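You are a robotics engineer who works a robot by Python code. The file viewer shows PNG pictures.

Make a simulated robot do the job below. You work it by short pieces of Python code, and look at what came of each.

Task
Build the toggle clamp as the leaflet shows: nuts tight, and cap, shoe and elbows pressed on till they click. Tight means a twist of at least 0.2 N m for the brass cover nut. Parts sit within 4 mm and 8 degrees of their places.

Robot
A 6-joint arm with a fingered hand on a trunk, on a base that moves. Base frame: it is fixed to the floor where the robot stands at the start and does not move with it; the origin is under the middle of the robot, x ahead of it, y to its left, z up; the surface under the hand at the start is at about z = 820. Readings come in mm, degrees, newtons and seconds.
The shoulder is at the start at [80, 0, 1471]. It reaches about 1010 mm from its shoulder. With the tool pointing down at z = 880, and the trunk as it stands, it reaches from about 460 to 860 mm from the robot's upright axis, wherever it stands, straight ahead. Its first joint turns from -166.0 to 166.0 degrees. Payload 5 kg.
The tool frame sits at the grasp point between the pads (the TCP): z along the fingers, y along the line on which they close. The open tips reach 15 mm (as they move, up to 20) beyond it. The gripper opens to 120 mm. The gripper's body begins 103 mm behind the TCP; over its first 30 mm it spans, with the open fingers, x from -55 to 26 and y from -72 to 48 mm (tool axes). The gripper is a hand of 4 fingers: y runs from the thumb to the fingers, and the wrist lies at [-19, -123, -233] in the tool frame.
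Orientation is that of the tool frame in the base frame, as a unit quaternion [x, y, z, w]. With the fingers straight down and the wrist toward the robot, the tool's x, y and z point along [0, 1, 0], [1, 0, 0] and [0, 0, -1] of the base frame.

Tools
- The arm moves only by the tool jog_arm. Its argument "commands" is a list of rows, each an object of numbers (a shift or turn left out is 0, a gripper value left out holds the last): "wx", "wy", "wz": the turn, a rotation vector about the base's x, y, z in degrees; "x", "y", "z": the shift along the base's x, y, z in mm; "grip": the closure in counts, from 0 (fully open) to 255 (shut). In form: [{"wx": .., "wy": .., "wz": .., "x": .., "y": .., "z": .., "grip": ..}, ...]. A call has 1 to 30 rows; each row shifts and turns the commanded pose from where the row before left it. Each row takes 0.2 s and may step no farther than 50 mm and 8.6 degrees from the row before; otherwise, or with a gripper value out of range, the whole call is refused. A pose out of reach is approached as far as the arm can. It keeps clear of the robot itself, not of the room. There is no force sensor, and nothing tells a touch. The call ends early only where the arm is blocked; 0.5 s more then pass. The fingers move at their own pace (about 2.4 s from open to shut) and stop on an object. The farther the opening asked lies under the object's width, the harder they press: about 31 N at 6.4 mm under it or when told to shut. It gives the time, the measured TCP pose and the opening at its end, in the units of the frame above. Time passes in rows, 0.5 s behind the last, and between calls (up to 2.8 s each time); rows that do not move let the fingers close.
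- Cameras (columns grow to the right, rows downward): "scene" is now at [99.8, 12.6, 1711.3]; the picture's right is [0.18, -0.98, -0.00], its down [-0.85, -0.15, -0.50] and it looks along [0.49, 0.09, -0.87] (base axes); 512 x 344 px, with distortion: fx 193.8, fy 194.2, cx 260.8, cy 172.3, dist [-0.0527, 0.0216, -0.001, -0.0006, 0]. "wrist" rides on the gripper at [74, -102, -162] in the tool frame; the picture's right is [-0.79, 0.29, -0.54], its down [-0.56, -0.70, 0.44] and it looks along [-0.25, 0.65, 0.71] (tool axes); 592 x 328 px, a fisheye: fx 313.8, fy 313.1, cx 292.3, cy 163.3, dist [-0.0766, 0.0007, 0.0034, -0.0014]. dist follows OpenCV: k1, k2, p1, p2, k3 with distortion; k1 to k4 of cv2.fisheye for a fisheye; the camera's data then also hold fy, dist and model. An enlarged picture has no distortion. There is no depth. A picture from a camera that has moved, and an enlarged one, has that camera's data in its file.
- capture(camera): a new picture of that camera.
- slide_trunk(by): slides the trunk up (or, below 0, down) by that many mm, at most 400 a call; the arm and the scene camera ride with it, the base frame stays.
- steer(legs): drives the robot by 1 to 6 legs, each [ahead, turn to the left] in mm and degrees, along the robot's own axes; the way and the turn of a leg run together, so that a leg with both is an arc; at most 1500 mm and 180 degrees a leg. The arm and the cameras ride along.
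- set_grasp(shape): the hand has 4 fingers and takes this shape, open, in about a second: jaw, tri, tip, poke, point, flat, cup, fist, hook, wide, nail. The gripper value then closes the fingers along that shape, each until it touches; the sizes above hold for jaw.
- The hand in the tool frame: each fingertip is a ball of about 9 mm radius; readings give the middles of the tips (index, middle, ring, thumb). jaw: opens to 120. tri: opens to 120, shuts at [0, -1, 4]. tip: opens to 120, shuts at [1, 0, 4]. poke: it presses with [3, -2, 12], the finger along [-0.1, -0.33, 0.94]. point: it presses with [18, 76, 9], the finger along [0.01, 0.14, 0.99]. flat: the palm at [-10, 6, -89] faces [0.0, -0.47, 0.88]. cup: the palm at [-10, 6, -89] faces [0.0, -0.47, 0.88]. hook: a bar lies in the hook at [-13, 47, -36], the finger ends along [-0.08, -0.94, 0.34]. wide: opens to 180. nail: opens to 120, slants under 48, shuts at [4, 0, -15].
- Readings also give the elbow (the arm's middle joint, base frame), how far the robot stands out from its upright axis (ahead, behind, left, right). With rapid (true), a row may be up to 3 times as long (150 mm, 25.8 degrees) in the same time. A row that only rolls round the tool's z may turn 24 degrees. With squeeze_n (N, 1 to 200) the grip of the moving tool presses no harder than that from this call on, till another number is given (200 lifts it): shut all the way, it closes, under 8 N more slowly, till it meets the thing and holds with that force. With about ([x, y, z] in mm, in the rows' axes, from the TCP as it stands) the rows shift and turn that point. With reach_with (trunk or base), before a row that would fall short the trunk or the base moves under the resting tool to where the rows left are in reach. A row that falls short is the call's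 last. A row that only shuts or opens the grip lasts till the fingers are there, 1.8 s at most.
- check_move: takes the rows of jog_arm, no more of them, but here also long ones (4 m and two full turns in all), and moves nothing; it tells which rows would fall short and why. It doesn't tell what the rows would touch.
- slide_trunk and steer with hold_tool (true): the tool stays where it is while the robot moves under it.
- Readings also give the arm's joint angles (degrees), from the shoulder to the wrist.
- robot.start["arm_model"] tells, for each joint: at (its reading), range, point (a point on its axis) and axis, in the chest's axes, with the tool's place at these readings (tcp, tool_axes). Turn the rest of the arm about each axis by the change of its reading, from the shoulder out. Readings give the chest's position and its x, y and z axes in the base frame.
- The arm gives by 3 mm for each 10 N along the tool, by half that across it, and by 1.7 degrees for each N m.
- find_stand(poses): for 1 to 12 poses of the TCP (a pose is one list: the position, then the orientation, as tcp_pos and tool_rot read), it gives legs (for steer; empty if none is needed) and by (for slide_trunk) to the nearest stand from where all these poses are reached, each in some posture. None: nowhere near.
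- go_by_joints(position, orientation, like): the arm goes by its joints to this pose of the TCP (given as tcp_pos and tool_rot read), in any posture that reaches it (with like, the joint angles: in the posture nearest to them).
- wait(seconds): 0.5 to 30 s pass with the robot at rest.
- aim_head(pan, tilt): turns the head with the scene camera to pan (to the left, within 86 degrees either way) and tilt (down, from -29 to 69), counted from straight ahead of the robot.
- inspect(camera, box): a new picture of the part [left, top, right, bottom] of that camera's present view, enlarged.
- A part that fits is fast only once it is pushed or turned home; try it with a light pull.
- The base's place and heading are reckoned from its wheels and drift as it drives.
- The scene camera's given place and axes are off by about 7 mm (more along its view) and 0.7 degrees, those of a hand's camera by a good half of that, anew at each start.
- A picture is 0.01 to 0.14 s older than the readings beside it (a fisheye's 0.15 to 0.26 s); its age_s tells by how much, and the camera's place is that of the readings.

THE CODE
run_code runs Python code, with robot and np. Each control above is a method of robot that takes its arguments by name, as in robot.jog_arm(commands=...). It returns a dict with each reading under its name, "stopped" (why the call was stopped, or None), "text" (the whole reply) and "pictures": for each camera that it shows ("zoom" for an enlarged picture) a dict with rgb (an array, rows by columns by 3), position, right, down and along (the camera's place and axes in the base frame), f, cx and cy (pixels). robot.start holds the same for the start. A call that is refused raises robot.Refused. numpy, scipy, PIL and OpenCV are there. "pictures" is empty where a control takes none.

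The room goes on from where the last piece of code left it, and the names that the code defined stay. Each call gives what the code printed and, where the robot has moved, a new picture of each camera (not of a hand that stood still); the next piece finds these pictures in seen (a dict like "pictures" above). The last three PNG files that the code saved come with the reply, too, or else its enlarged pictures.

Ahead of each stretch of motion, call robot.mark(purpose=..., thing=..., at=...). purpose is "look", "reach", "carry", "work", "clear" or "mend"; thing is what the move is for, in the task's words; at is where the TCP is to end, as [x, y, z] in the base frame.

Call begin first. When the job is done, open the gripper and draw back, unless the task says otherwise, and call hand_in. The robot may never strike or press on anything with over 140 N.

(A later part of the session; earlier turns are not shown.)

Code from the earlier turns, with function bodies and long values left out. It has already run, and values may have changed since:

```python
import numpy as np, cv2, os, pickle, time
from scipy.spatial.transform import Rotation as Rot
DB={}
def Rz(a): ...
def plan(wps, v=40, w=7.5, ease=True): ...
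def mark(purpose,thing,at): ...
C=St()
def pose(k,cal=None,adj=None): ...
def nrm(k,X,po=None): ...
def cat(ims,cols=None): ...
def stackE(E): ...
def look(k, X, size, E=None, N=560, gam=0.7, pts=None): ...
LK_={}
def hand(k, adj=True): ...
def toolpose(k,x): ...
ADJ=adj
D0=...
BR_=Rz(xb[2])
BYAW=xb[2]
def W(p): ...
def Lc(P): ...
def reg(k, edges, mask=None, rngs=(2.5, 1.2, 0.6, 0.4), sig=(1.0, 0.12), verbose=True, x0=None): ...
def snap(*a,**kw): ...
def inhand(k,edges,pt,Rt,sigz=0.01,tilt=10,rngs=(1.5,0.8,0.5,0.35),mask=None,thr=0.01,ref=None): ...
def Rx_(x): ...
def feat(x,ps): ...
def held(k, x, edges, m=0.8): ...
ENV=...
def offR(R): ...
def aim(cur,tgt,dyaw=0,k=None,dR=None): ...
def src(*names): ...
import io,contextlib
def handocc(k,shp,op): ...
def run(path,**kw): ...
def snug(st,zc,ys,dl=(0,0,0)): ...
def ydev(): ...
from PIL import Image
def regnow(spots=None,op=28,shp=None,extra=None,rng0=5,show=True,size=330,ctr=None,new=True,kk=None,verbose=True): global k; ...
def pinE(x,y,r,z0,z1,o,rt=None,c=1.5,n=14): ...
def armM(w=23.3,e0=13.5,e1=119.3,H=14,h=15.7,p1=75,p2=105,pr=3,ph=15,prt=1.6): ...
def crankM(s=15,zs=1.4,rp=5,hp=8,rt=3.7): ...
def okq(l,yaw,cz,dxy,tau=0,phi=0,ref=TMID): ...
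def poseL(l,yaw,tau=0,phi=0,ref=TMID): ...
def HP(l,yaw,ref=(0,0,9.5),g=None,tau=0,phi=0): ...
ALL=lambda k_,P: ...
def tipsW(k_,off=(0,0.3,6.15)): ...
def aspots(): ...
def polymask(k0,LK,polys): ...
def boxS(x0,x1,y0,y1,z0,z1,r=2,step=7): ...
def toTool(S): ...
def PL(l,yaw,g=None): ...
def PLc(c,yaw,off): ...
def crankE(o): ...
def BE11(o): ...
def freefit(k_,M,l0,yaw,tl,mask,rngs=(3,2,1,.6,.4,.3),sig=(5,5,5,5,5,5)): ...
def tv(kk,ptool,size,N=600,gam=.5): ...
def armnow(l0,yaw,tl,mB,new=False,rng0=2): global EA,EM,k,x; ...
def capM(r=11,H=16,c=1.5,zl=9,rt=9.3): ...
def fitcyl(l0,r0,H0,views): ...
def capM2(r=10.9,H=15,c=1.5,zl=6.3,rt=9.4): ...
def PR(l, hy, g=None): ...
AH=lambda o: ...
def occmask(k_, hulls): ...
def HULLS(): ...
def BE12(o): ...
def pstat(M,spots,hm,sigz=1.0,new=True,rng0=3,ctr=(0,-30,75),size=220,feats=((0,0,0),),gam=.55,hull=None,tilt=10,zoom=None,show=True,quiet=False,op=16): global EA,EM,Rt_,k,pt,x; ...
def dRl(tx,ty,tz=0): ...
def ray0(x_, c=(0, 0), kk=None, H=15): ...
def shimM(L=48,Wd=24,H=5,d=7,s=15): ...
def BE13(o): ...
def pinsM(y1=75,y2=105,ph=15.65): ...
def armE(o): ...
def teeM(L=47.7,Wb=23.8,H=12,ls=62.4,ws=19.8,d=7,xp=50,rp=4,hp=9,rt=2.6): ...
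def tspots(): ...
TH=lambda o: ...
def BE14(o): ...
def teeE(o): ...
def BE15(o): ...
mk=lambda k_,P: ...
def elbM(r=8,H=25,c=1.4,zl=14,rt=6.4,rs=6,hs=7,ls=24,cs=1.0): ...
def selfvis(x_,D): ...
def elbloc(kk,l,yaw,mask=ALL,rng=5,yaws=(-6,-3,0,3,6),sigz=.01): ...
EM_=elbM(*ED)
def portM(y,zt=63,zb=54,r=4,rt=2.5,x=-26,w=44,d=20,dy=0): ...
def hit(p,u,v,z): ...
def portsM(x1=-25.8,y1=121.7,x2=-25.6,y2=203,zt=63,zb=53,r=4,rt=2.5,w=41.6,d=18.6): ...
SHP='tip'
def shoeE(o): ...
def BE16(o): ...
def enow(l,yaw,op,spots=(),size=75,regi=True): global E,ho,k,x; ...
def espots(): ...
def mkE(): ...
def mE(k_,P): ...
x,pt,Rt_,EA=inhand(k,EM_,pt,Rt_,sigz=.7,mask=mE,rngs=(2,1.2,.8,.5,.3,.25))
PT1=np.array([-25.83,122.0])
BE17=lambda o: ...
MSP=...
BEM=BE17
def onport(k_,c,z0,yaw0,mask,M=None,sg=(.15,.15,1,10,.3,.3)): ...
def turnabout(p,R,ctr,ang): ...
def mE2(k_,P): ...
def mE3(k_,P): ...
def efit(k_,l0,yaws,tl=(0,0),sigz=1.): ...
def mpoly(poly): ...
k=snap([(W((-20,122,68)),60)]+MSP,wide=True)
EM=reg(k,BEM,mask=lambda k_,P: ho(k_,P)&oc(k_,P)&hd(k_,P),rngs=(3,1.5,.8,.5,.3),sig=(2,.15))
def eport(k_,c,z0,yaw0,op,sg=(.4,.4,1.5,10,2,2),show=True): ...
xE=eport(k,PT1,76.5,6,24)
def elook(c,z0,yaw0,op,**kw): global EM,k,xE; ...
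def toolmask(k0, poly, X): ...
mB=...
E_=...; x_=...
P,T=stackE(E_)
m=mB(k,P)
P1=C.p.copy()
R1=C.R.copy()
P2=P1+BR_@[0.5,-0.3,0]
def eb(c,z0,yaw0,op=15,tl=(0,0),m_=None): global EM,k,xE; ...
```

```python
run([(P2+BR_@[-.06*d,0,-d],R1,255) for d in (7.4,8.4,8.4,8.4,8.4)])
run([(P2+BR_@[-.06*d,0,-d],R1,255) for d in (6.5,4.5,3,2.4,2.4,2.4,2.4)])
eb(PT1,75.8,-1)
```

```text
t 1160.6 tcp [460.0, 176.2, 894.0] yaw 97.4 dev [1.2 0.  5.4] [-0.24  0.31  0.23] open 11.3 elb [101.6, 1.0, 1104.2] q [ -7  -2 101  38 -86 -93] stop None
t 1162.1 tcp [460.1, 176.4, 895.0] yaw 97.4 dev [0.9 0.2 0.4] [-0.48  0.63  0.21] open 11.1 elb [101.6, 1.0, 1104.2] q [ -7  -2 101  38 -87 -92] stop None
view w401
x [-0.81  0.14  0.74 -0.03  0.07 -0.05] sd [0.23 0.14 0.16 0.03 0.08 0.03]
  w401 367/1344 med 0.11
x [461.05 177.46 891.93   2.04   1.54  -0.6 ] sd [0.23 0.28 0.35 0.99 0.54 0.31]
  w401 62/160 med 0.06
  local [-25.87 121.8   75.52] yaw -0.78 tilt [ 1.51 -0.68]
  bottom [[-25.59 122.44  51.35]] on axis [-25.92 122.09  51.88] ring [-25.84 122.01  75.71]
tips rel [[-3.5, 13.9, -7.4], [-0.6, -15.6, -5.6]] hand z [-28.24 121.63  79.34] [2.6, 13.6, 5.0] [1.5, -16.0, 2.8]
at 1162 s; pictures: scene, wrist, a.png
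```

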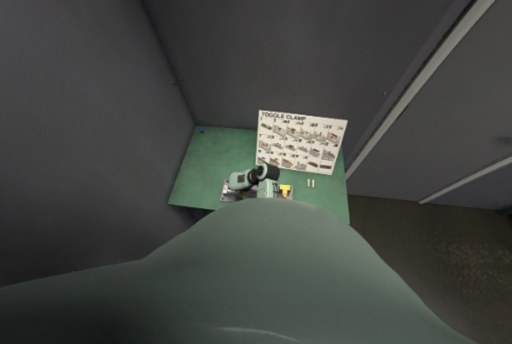

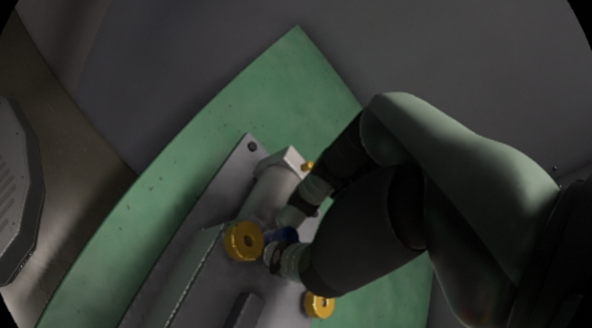

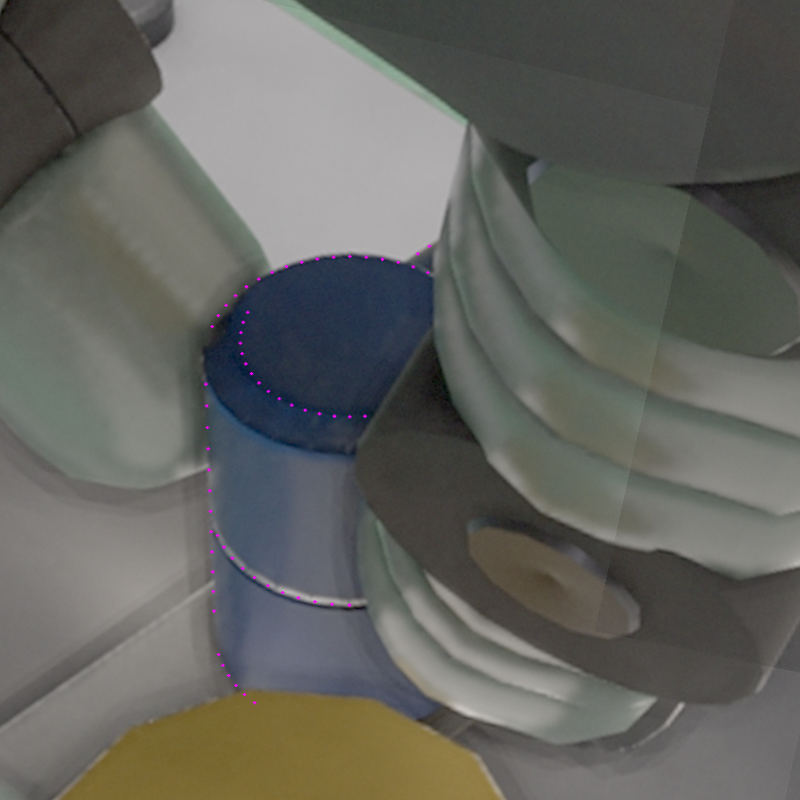

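```python
mark('work','check near blue elbow with a light pull',P2)
run([(P2+BR_@[.1*(2.4-d),0,-d],R1,255) for d in (1.6,0.8,0.3,0.3,0.3,0.3)])
eb(PT1,75.9,-1)
```

```text
t 1164.0 tcp [459.5, 176.2, 896.0] yaw 97.4 dev [ 0.   0.  -0.7] [-0.48  0.63  0.21] open 10.8 elb [104.9, -1.3, 1108.7] q [ -7  -2 101  38 -87 -92] stop None
view w402
x [-0.81  0.7   0.62 -0.05  0.05 -0.02] sd [0.22 0.14 0.16 0.03 0.07 0.03]
  w402 408/1344 med 0.12
x [461.02 177.49 891.95   1.77   1.15  -0.74] sd [0.22 0.28 0.34 0.99 0.56 0.32]
  w402 58/160 med 0.04
  local [-25.9  121.84  75.54] yaw -1.04 tilt [ 1.12 -0.79]
  bottom [[-25.57 122.31  51.37]] on axis [-25.85 122.02  51.81] ring [-25.82 121.99  75.68]
tips rel [[-3.1, 14.0, -6.9], [-0.2, -15.5, -5.1]] hand z [-27.93 121.73  79.85] [2.6, 13.6, 5.0] [1.5, -16.0, 2.8]
at 1164 s; pictures: scene, wrist, a.png
```

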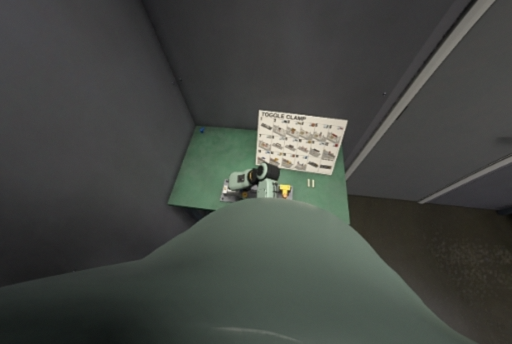

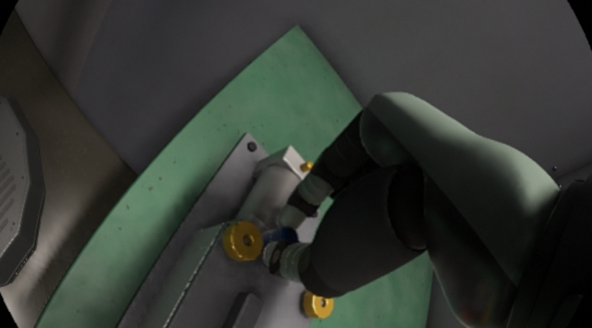

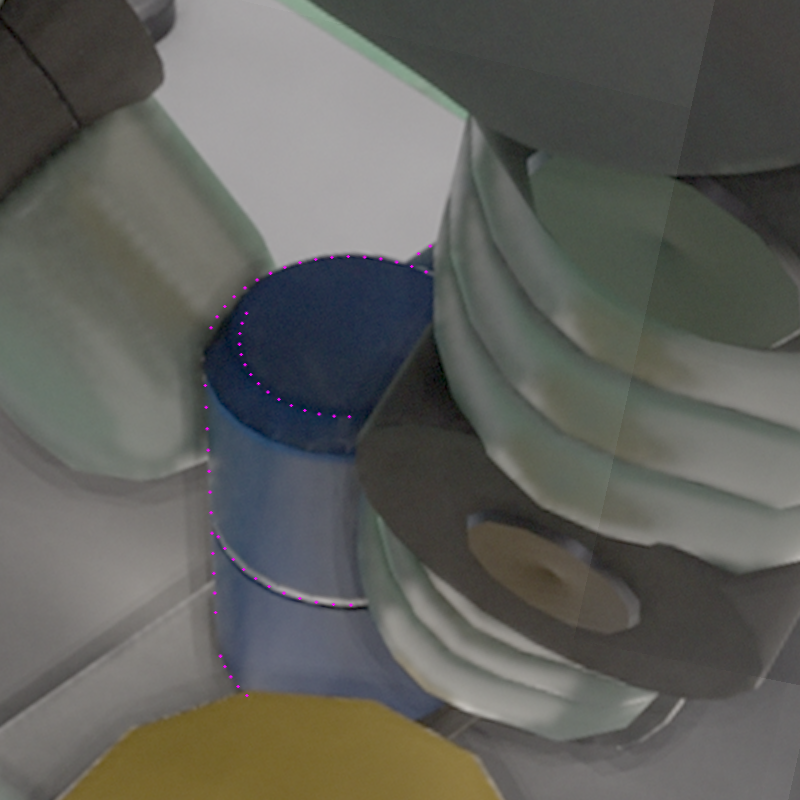

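```python
print(hand(k)[0]-C.p-offR(C.R), hand('w401')[0]-(P2+BR_@[-.06*2.4,0,-2.4])-offR(C.R))
run([(P2+BR_@[.1*(2.4-d),0,-d],R1,255) for d in (-.6,-1.5,-2.0,-2.0,-2.0,-2.0)])
eb(PT1,75.9,-1); print(hand(k)[0]-C.p-offR(C.R))
```

```text
[ 2.95  0.98 -0.92] [2.97 0.85 0.67]
t 1165.4 tcp [461.5, 177.7, 899.8] yaw 97.4 dev [1.7 1.5 0.8] [-0.48  0.63  0.21] open 10.7 elb [106.9, 0.0, 1108.2] q [ -8  -1 102  38 -87 -92] stop None
view w403
x [-1.3  -0.23  0.95 -0.    0.   -0.06] sd [0.22 0.13 0.16 0.03 0.07 0.03]
  w403 383/1344 med 0.11
x [460.99 177.87 893.35   0.47  -5.04   3.48] sd [0.24 0.3  0.38 1.66 0.63 0.46]
  w403 42/160 med 0.06
  local [-25.92 122.22  76.94] yaw -2.35 tilt [-4.86  3.72]
  bottom [[-27.49 120.17  52.9 ]] on axis [-25.79 121.96  50.1 ] ring [-25.88 122.05  75.68]
tips rel [[-2.1, 13.9, -4.4], [0.8, -15.6, -2.6]] hand z [-26.92 122.09  83.72] [2.6, 13.6, 5.0] [1.5, -16.0, 2.8]
[3.64 1.39 0.65]
at 1165 s; pictures: scene, wrist, a.png
```

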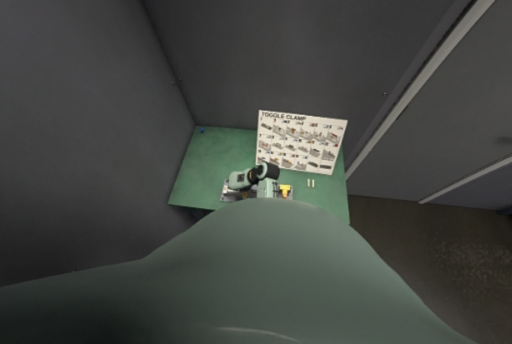

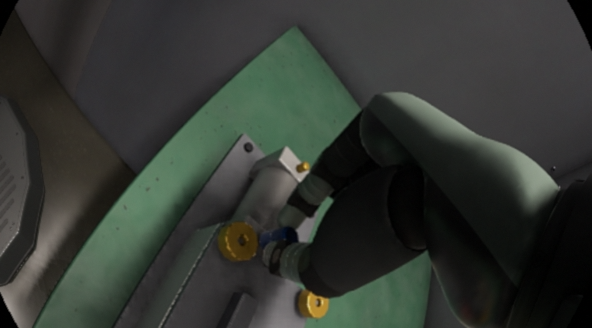

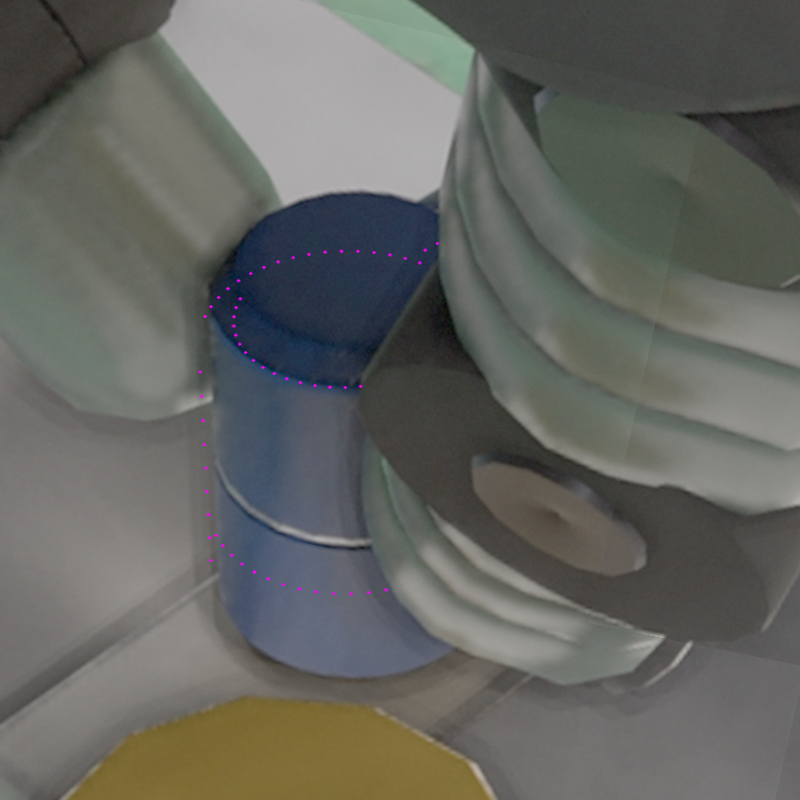

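```python
Z0={'w399':77.2,'w400':75.6,'w401':75.6,'w402':75.6,'w403':79.8}
for kk,z0 in Z0.items():
    with contextlib.redirect_stdout(io.StringIO()):
        x_,E_=freefit(kk,EM_,(-26,122,z0),-1,(0,0) if kk!='w399' else (-1.4,-2.4),mB,rngs=(1,.6,.4,.3,.25),sig=(.5,.5,1.5,10,3,3))
    t,Rh=hand(kk); o=pose(kk)[0]
    # grip point (6.3 below top) as seen from the camera, scaled to a common distance
    g_=x_[:3]+Rx_(x_)@[0,0,-6.3]; v=Rh.T@(g_-o); 
    if kk=='w399': D0=np.linalg.norm(v)
    v=v/np.linalg.norm(v)*D0+Rh.T@(o-t)
    print(kk,'top',Lc(x_[:3]).round(2),'tilt',x_[4:].round(1),'yaw %.1f'%(x_[3]-BYAW),'grip in tool',v.round(2),'-> local dir',(BR_.T@Rh@v).round(2),'hand',Lc(t).round(2))
xE=x_
cat([tv(kk,(0,0,10),40,N=450) for kk in ['w399','w400','w402','w403']]).save('a.png')
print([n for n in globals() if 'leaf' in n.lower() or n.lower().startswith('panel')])
import glob; print(sorted(glob.glob('*.png'))[:60])
```

```text
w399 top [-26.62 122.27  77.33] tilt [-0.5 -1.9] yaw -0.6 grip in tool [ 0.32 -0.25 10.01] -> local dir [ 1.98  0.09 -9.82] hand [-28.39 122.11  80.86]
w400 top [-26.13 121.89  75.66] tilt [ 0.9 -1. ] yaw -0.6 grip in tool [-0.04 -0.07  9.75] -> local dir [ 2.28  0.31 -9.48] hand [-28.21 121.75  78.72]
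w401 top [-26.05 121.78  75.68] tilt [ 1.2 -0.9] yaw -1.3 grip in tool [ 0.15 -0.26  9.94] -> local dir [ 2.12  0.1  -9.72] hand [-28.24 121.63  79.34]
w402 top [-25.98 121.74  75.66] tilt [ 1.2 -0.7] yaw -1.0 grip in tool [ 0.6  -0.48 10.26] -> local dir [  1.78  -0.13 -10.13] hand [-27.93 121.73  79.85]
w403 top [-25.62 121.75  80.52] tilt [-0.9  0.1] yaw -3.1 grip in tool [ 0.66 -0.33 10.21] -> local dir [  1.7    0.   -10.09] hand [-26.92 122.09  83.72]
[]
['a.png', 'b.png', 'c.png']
at 1165 s; pictures: a.png
```

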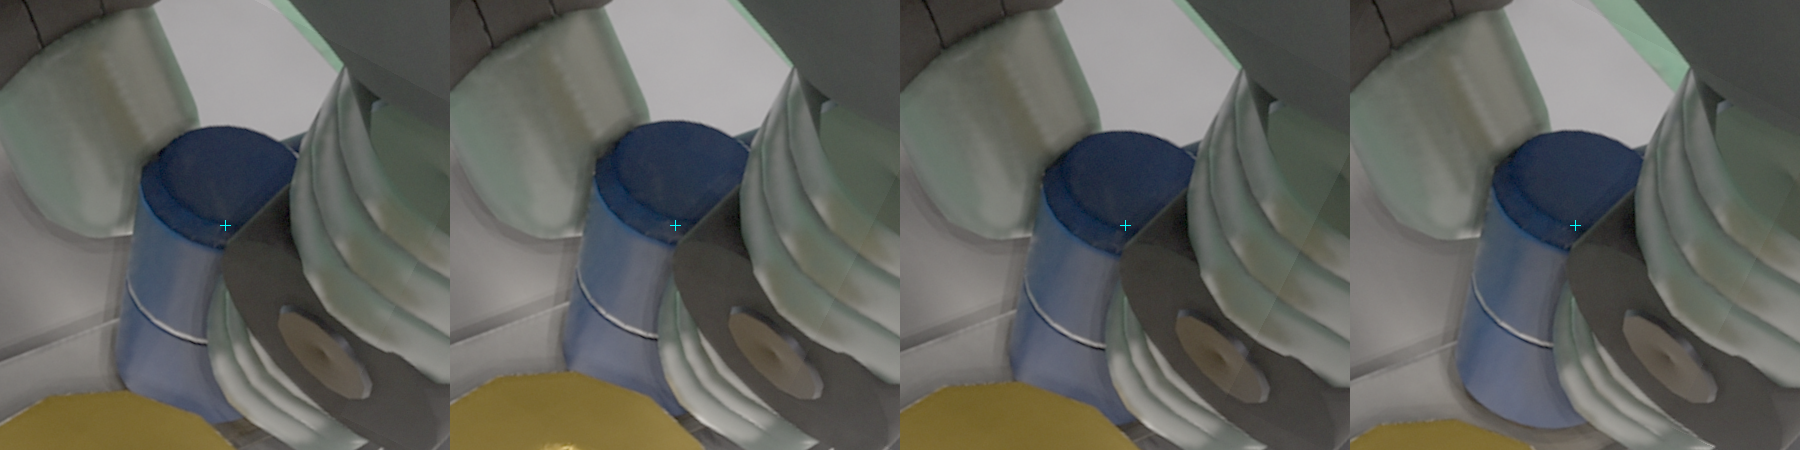

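```python
print([(kk,len(v)) for kk,v in DB.items() if len(v)>9][:60])
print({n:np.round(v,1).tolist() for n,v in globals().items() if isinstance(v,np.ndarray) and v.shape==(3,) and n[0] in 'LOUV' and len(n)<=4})
r=robot.inspect(camera='scene',box=[250,104,354,180]); Image.fromarray(r['pictures']['zoom']['rgb']).resize((1400,1023),Image.LANCZOS).save('a.png'); print(r['pictures']['zoom']['rgb'].shape)
```

```text
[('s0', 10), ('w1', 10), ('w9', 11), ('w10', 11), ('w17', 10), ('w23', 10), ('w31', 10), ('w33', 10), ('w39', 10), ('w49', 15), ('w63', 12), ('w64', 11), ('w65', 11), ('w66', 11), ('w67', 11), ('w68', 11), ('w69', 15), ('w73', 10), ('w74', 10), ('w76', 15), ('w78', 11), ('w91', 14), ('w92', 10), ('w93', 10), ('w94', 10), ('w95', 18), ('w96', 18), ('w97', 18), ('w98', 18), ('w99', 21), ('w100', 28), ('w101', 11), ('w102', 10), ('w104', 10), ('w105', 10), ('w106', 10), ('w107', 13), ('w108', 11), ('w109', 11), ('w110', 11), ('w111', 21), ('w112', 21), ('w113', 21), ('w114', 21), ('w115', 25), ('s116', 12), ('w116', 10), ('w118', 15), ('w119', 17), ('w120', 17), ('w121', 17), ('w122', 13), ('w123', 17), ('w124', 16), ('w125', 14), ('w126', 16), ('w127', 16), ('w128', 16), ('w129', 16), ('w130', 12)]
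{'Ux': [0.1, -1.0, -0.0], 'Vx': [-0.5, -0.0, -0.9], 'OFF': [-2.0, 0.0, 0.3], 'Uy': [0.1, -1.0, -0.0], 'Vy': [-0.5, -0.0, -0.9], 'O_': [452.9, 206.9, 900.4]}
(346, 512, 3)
at 1165 s; pictures: a.png
```

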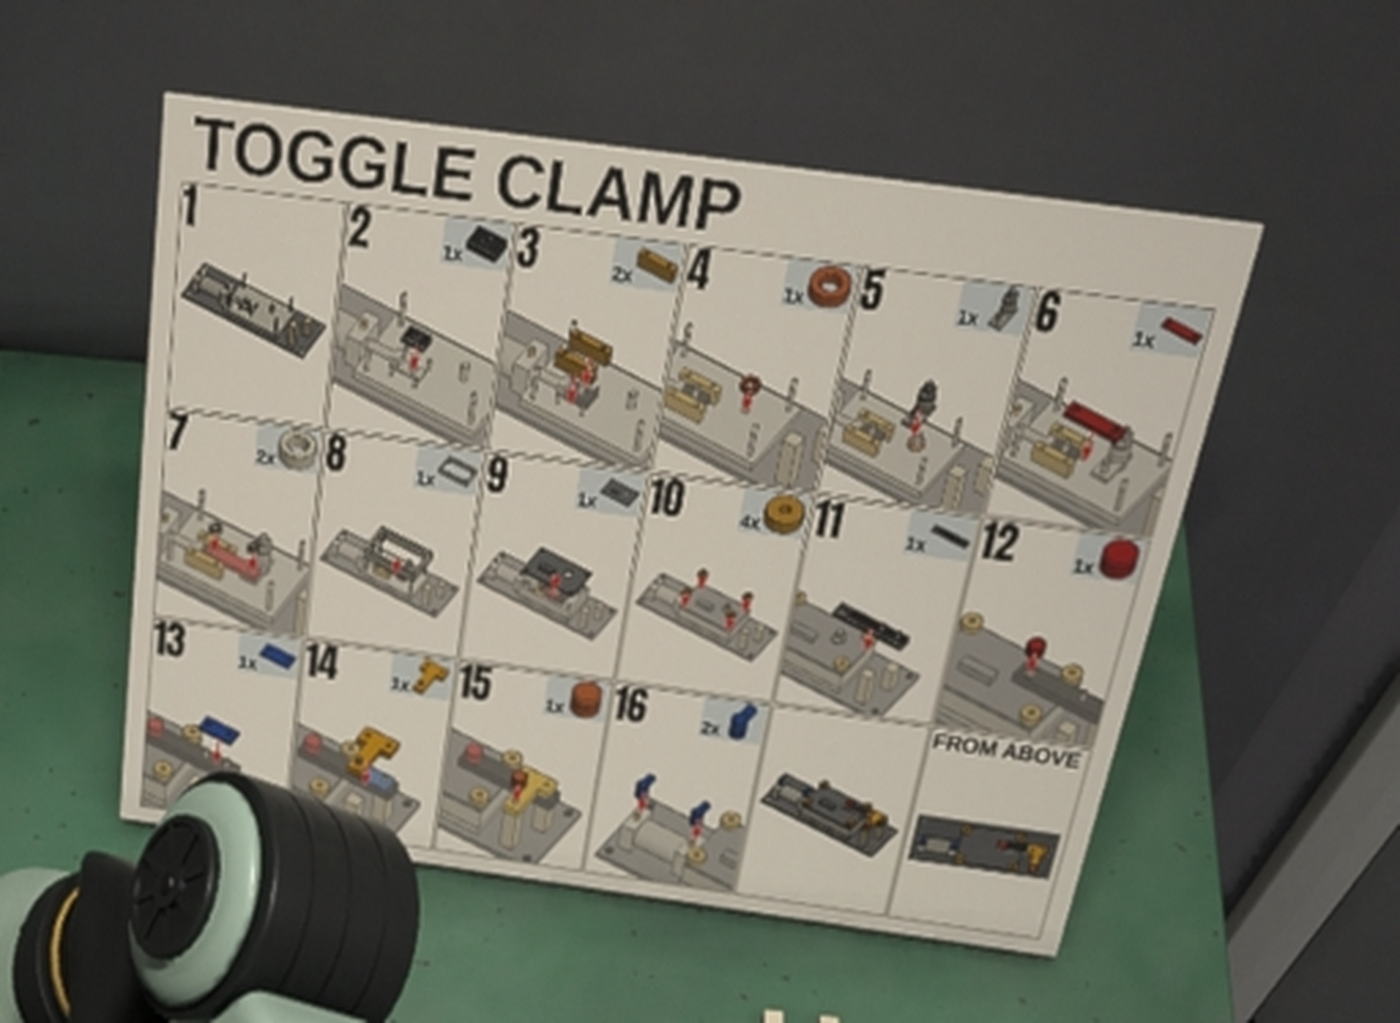

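```python
zp=r['pictures']['zoom']; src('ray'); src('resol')
def zray(u,v):
    s=512/1400; d=np.array(zp['along'])+np.array(zp['right'])*(u*s-zp['cx'])/zp['f']+np.array(zp['down'])*(v*346/1023-zp['cy'])/zp['f']; return np.array(zp['position']),d/np.linalg.norm(d)
def onboard(u,v):
    o,d=zray(u,v); ts=np.arange(600,1300,1.); L=Lc(o+ts[:,None]*d); dd=ENV['board'](L); i=np.argmax(dd<1); return o+ts[i]*d
X16=onboard(670,810); XA=onboard(985,845); print(Lc(X16),Lc(XA))
def bestviews(X,n=6):
    out=[]
    for kk,ps in DB.items():
        if kk[0]!='w': continue
        for p in ps:
            if 'dist' in p and np.any(p.get('dist',0)): continue
            v=X-np.array(p['position']); z=v@np.array(p['along'])
            if z<10: continue
            u_=p['cx']+p['f']*(v@np.array(p['right']))/z; v_=p['cy']+p['f']*(v@np.array(p['down']))/z; H,W_=p['rgb'].shape[:2]
            if 10<u_<W_-10 and 10<v_<H-10: out.append((round(min(p['f'],1900)/z,2),kk))
    return sorted(out,reverse=True)[:n]
print(bestviews(X16),bestviews(XA))
```

```text
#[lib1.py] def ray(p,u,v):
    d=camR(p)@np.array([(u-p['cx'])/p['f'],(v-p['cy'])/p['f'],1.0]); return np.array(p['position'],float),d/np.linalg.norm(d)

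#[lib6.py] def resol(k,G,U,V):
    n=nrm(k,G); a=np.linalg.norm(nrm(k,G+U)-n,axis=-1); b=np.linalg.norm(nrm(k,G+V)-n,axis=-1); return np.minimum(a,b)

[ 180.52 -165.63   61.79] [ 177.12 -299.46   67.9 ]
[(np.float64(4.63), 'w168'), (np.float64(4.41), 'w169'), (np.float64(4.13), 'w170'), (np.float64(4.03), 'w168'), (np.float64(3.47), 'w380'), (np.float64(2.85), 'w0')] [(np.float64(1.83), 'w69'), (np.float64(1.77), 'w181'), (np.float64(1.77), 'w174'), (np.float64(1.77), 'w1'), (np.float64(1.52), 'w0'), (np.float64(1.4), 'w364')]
at 1165 s; pictures: none, as the robot has not moved
```

```python
ims=[look('w168',X16,130,None,N=600,gam=.8),look('w0',X16+[0,0,10],130,None,N=600,gam=.8),look('w1',XA,130,None,N=600,gam=.8)]
cat(ims).save('a.png')
```

```text
at 1165 s; pictures: a.png
```

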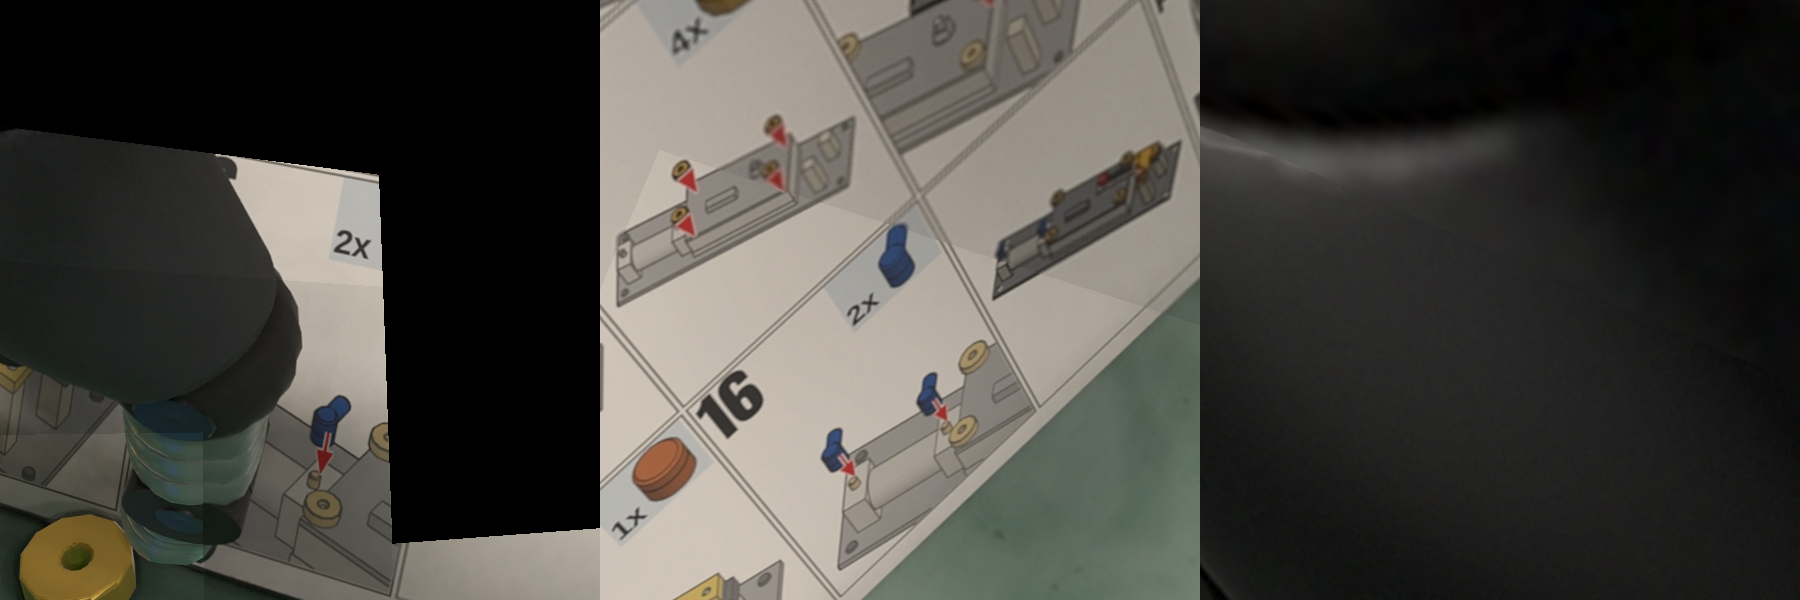

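```python
x=xE; pt,Rt_=toolpose(k,x); print(pt)
P0=C.p.copy(); R0=C.R.copy()
mark('mend','lift near blue elbow clear of port 1 after the pull freed it',P0+[0,0,14])
run([(P0+BR_@[-.3,0,d],R0,255) for d in (2,5,8,11,13,14,14,14,14)])
pstat(EM_,espots(),mB,sigz=.4,feats=((0,0,0),(0,0,-24.18)),op=15,ctr=(-20,120,65),size=200,zoom=((-25.8,122,76),60))
print(C.r['fingertips'])
```

```text
[-0.5 -0.5  3.4]
t 1167.7 tcp [459.8, 176.1, 913.7] yaw 97.4 dev [ 0.3 -0.1  0.7] [-0.36  0.53  0.22] open 10.6 elb [106.9, 0.0, 1108.2] q [ -8  -1 104  38 -89 -90] stop None
view w404
x [0. 0. 0. 0. 0. 0.] sd [2.   2.   2.   0.15 0.15 0.15]
  w404 0/1344 med -1.00
x [461.75 177.   910.29   2.08  -0.22  -2.01] sd [0.06 0.08 0.01 0.97 0.54 0.29]
  w404 61/160 med 0.04
  tool [-0.79 -0.49  3.49] local [-25.2  121.31  93.88] yaw -0.74 tilt [-0.22 -2.01]
feat [[-25.2, 121.31, 93.88], [-24.35, 121.18, 69.72]] change [-0.29  0.01  0.09] [-0.85 -2.01 -2.2 ] hand-cmd [4.08 0.92 0.03] tilt local [-0.32 -2.  ] open 10.6
[[2.6, 13.6, 5.0], [-11.8, -2.9, -69.4], [-32.5, -5.1, -77.2], [0.4, -15.3, 3.5]]
at 1168 s; pictures: scene, wrist, a.png
```

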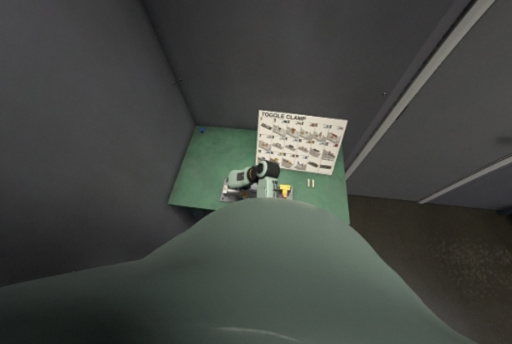

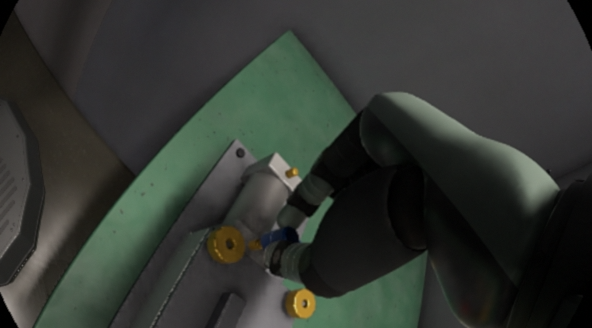

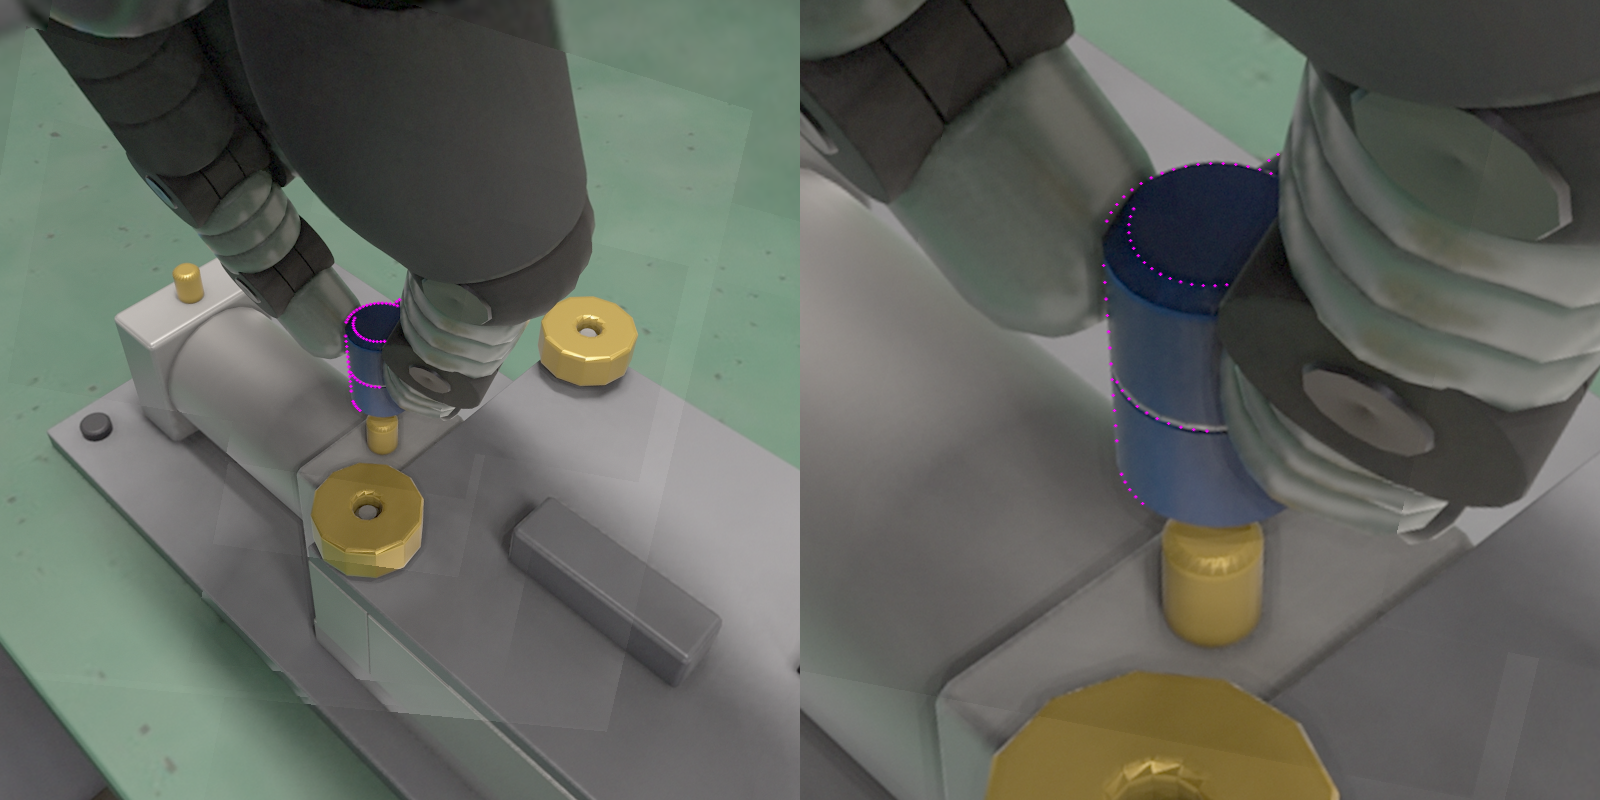

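```python
mB2=toolmask(k,[(285,240),(335,180),(400,145),(476,140),(478,230),(415,305),(420,420),(440,475),(480,505),(470,540),(340,540),(300,470)],None)
def pst2(m_,op=15,new=True,sigz=.4,zoom=None,rng0=3):
    global k,x,pt,Rt_,EA,EM
    pt0,Rt0=pt.copy(),Rt_.copy()
    if new: k=snap(espots()+MSP,wide=True)
    ADJ.pop(k,None)
    with contextlib.redirect_stdout(io.StringIO()): x,p_,R_,EA=inhand(k,EM_,pt,Rt_,sigz=sigz,mask=m_,rngs=(1,.6,.4,.3))
    hd=held(k,x,EM_); oc=occmask(k,HULLS()); ho=handocc(k,SHP,op); mk=lambda k_,P: hd(k_,P)&oc(k_,P)&ho(k_,P)
    EM=reg(k,BEM,mask=mk,rngs=[r_ for r_ in (5,3,1.5,.8,.5,.3) if r_<=rng0],sig=(2,.15))
    x,pt,Rt_,EA=inhand(k,EM_,p_,R_,sigz=.01,mask=m_,rngs=(.4,.3,.25))
    print('top,bottom',feat(x,[[0,0,0],[0,0,-24.18]]).round(2).tolist(),'change',pt-pt0,np.degrees(Rot.from_matrix(Rt_@Rt0.T).as_rotvec()),'hand-cmd',hand(k)[0]-C.p-offR(C.R),'tilt local',(Rz(-BYAW)@[x[4],x[5],0])[:2],'open',C.r['opening'],C.r['fingertips'][0],C.r['fingertips'][3])
    P,T=stackE(EM); m=mk(k,P); Pa,Ta=stackE(EA); ma=m_(k,Pa); EE=[(P[m],T[m]),(Pa[ma],Ta[ma])]
    c_=Lc(x[:3]); cat([look(k,W(zoom or (c_[0],c_[1],c_[2]-14)),60,EE,N=800,gam=.55)]).save('a.png')
pst2(mB2,new=False)
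```

```text
x [-0.8   0.59  1.06 -0.08  0.07  0.01] sd [0.23 0.14 0.16 0.03 0.07 0.03]
  w404 471/1344 med 0.14
x [460.86 177.46 910.94   1.84   0.31  -2.04] sd [0.06 0.09 0.01 1.33 0.4  0.25]
  w404 72/160 med 0.03
  tool [-0.86 -0.45  3.64] local [-26.07 121.82  94.53] yaw -0.97 tilt [ 0.31 -2.04]
top,bottom [[-26.07, 121.82, 94.53], [-25.2, 121.9, 70.36]] change [-0.07  0.04  0.15] [-0.54 -0.18  0.36] hand-cmd [3.09 1.33 0.81] tilt local [ 0.21 -2.05] open 10.6 [2.6, 13.6, 5.0] [0.4, -15.3, 3.5]
at 1168 s; pictures: a.png
```

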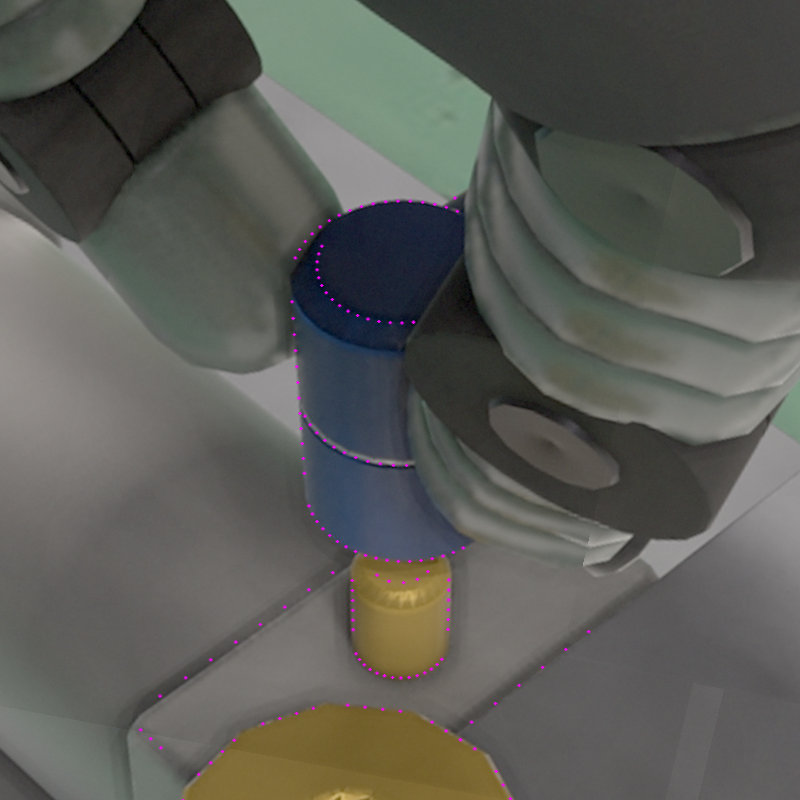

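```python
cur=feat(x,[[0,0,-24.18]])[0]
p,R=aim(cur,(PT1[0],PT1[1],63.9),dR=dRl(0.3,1.7,0.8))
mark('carry','near blue elbow back onto cylinder port 1',p-[0,0,12])
run(plan([(p,R,None)],v=2.2)+[(p,R,255)]*3)
pst2(mB2); print(ray0(x,PT1,H=24.18))
```

```text
t 1169.2 tcp [461.4, 177.3, 907.1] yaw 98.0 dev [1.9 1.1 0.5] [-0.42  0.54  0.06] open 10.6 elb [111.5, 3.2, 1110.1] q [ -7   0 102  39 -90 -91] stop None
view w405
x [-1.07 -0.11  0.83 -0.05  0.04 -0.07] sd [0.24 0.14 0.16 0.03 0.08 0.03]
  w405 431/1344 med 0.12
x [461.54 177.02 904.42   2.37   0.9   -0.43] sd [0.06 0.08 0.01 1.31 0.38 0.24]
  w405 74/160 med 0.02
  tool [-0.87 -0.47  3.68] local [-25.4  121.34  88.01] yaw -0.44 tilt [ 0.9  -0.43]
top,bottom [[-25.4, 121.34, 88.01], [-25.2, 121.71, 63.84]] change [-0.01 -0.02  0.04] [-0.34 -0.06  0.02] hand-cmd [3.68 0.91 0.74] tilt local [ 0.88 -0.47] open 10.6 [2.6, 13.6, 5.0] [0.4, -15.3, 3.5]
[-25.34 121.56  64.06]
at 1169 s; pictures: scene, wrist, a.png
```

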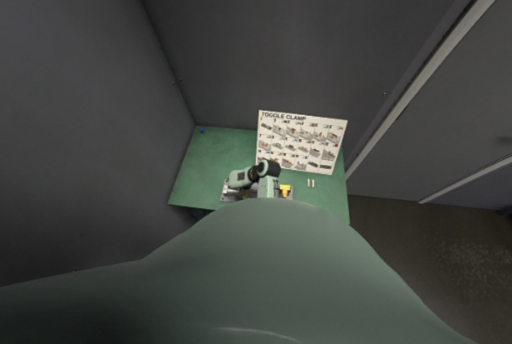

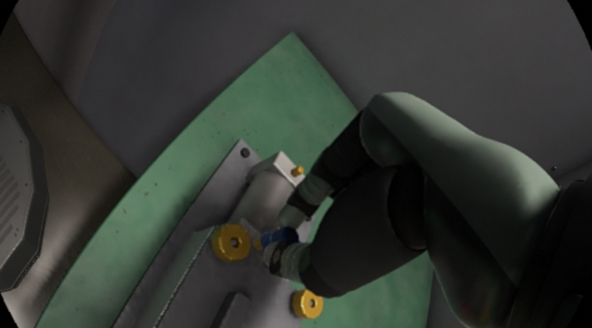

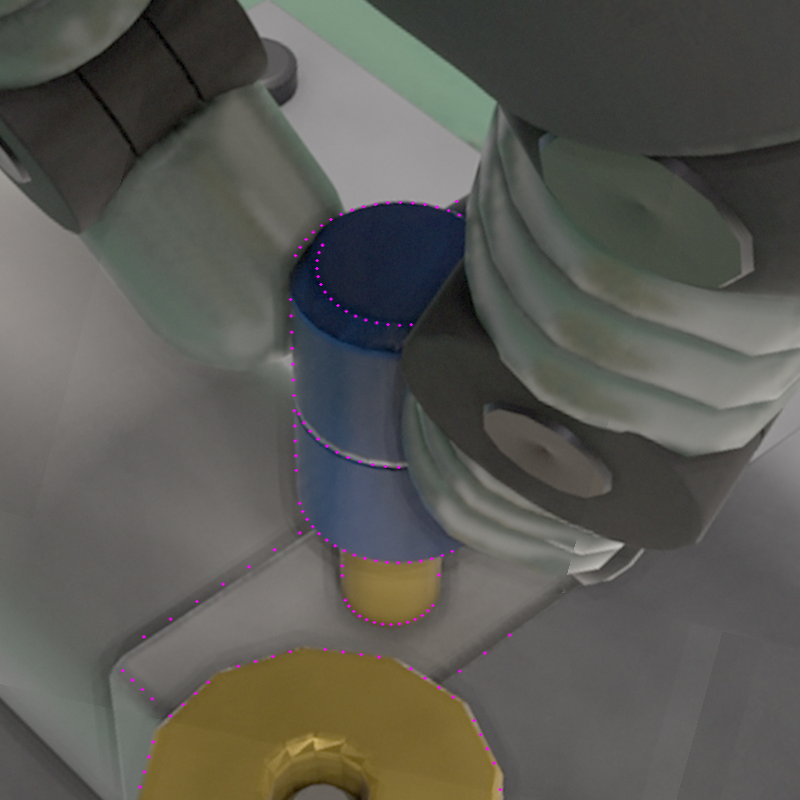

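```python
p1=C.p+BR_@[-0.6,0.45,-0.9]; R1=C.R.copy()
run([(p1,R1,255)]+[(p1-[0,0,d],R1,255) for d in (0.9,2,3.2,4.2,4.6,4.6,4.6,4.6)])
pst2(mB2); print(ray0(x,PT1,H=24.18))
```

```text
t 1171.1 tcp [459.4, 176.8, 901.6] yaw 98.0 dev [0.5 0.2 0.5] [-0.42  0.54  0.06] open 10.5 elb [110.4, 4.5, 1106.5] q [ -7  -1 101  39 -89 -91] stop None
view w406
x [-0.82  0.15  0.76 -0.07  0.04 -0.08] sd [0.23 0.14 0.15 0.03 0.07 0.03]
  w406 446/1344 med 0.12
x [460.51 177.89 898.45   2.79   0.38  -0.53] sd [0.06 0.08 0.01 1.32 0.36 0.24]
  w406 74/160 med 0.03
  tool [-0.96 -0.46  3.76] local [-26.4  122.26  82.04] yaw -0.02 tilt [ 0.38 -0.53]
top,bottom [[-26.4, 122.26, 82.04], [-26.17, 122.41, 57.86]] change [-0.1   0.01  0.08] [ 0.41  0.01 -0.52] hand-cmd [3.13 1.36 0.33] tilt local [ 0.35 -0.55] open 10.5 [2.6, 13.6, 5.0] [0.4, -15.3, 3.5]
[-26.22 122.35  57.95]
at 1171 s; pictures: scene, wrist, a.png
```

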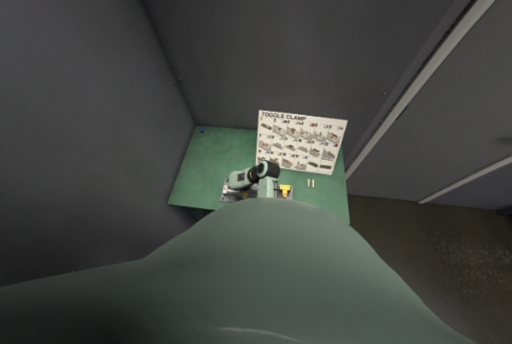

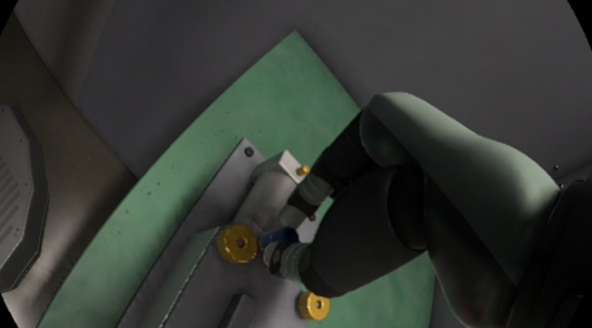

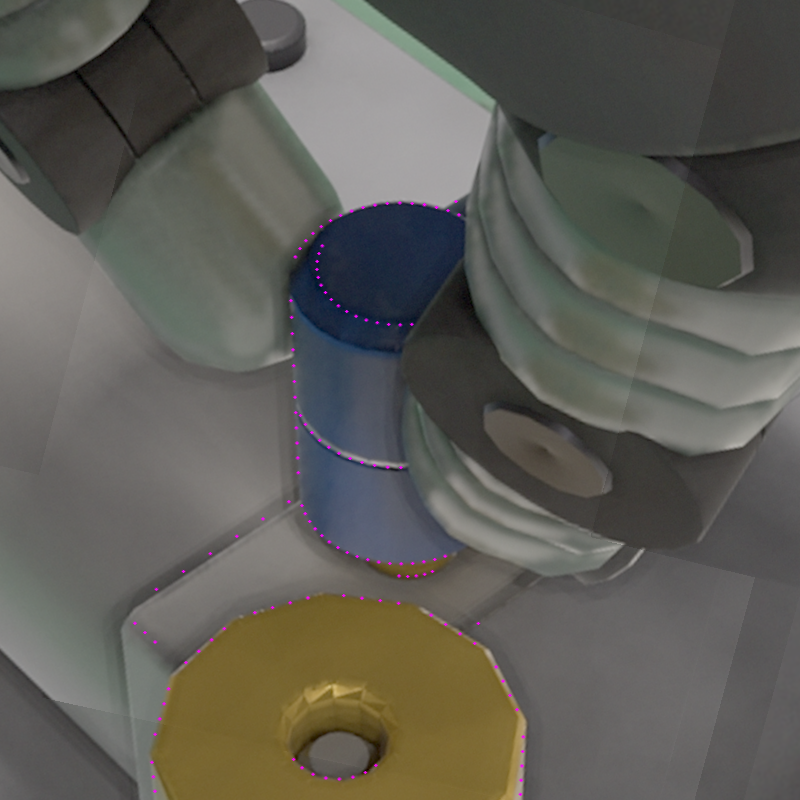

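```python
P2=C.p+BR_@[0.25,-0.25,-6.3]; R1=C.R.copy()   # commanded pose with the elbow just on its seat
mark('work','press near blue elbow home on port 1',P2)
run([(P2+[0,0,d],R1,255) for d in (5.3,3.8,2.3,1)]+[(P2+BR_@[-.06*d,0,-d],R1,255) for d in (0,1.4,3,4.6,6.2,7.4,7.4,7.4,7.4,7.4)])
eb(PT1,75.7,0,m_=mB); print(hand(k)[0]-C.p-offR(C.R))
```

```text
t 1174.1 tcp [459.7, 176.0, 893.3] yaw 97.8 dev [ 1.  -0.3  5.9] [-0.49  0.31 -0.18] open 11.0 elb [108.0, 3.3, 1105.6] q [ -7  -1 100  39 -88 -92] stop None
view w407
x [-0.46  0.81  1.09 -0.06  0.06 -0.05] sd [0.26 0.14 0.18 0.03 0.09 0.03]
  w407 378/1344 med 0.14
x [460.8  177.9  892.21   2.81   3.39  -2.  ] sd [ 0.23  0.3   0.38 10.    0.43  0.3 ]
  w407 49/160 med 0.06
  local [-26.1  122.25  75.8 ] yaw -0.00 tilt [ 3.29 -2.17]
  bottom [[-25.19 123.64  51.67]] on axis [-26.29 122.42  53.46] ring [-26.2  122.34  76.72]
tips rel [[-3.6, 12.6, -9.4], [1.2, -14.9, -7.4]] hand z [-28.26 121.55  77.4 ] [2.6, 12.8, 4.9] [-0.3, -15.0, 2.7]
[3.24 0.73 5.89]
at 1174 s; pictures: scene, wrist, a.png
```

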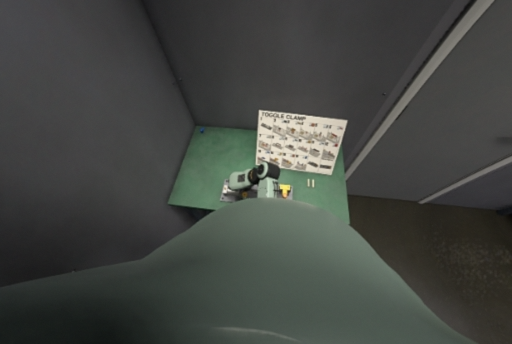

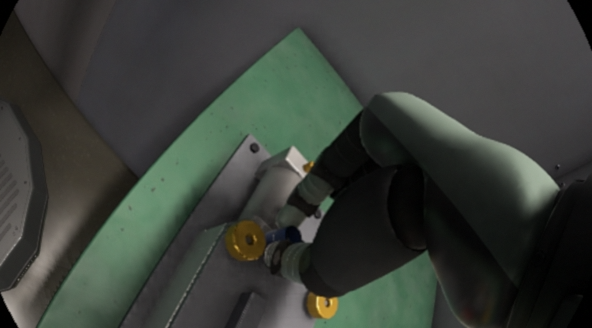

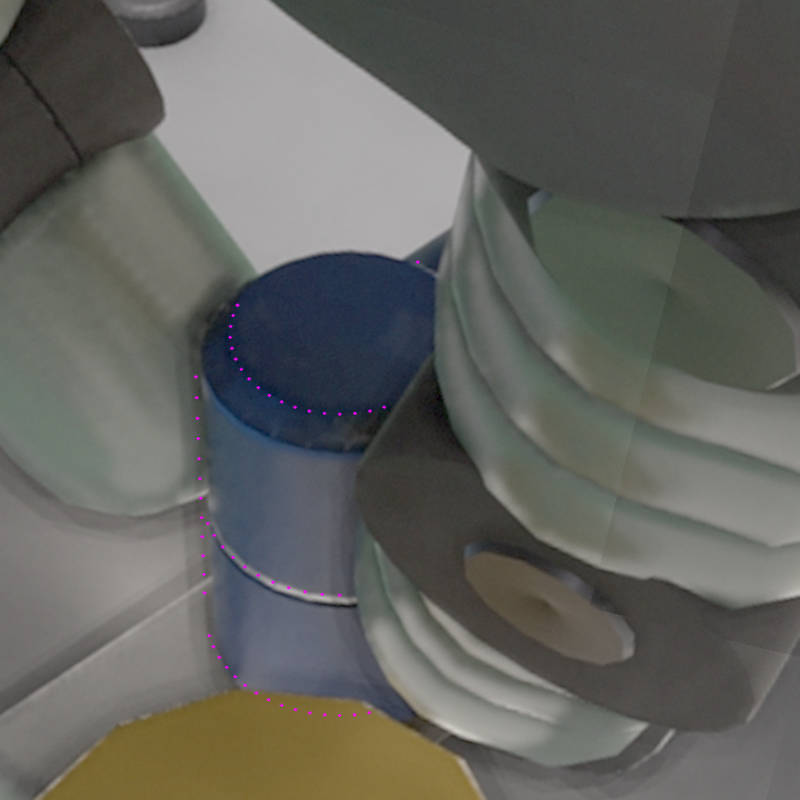

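```python
mark('work','check near blue elbow with a light pull',P2+[0,0,3])
run([(P2+BR_@[-.06*d,0,-d],R1,255) for d in (5.5,3.5,2.2,2.0)])
run([(P2+BR_@[-.06*d,0,-d],R1,255) for d in (2,2,2,2,1,0,-1,-2,-2.8,-2.8,-2.8,-2.8)],squeeze_n=2)
mAll=toolmask('w407',[(185,300),(250,200),(430,180),(430,350),(352,460),(354,620),(400,700),(240,690),(190,640)],None)
eb(PT1,75.7,0,m_=mAll); print(hand(k)[0]-C.p-offR(C.R))
```

```text
t 1175.4 tcp [459.7, 175.9, 893.8] yaw 97.9 dev [ 0.7 -0.5  1. ] [-0.41  0.65 -0.05] open 12.0 elb [108.0, 3.3, 1105.6] q [ -7  -1 100  39 -88 -92] stop None
t 1177.8 tcp [459.6, 175.7, 897.6] yaw 97.9 dev [ 0.3 -0.7 -0. ] [-0.41  0.65 -0.05] open 15.1 elb [108.0, 3.3, 1105.6] q [ -7  -1 100  39 -89 -92] stop None
view w408
x [-0.6   0.92  0.54 -0.07 -0.01 -0.09] sd [0.23 0.14 0.16 0.03 0.07 0.03]
  w408 430/1344 med 0.12
x [460.97 177.59 891.84   2.84   1.43  -0.75] sd [0.21 0.28 0.35 1.36 0.58 0.39]
  w408 54/160 med 0.05
  local [-25.95 121.94  75.43] yaw 0.03 tilt [ 1.39 -0.82]
  bottom [[-25.6  122.53  51.26]] on axis [-25.97 122.12  51.88] ring [-25.92 122.08  75.69]
tips rel [[-3.1, 14.9, -5.2], [0.5, -17.0, -2.8]] hand z [-28.23 121.91  81.53] [1.9, 14.3, 5.4] [0.5, -17.7, 2.4]
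[ 2.65  0.98 -0.18]
at 1178 s; pictures: scene, wrist, a.png
```

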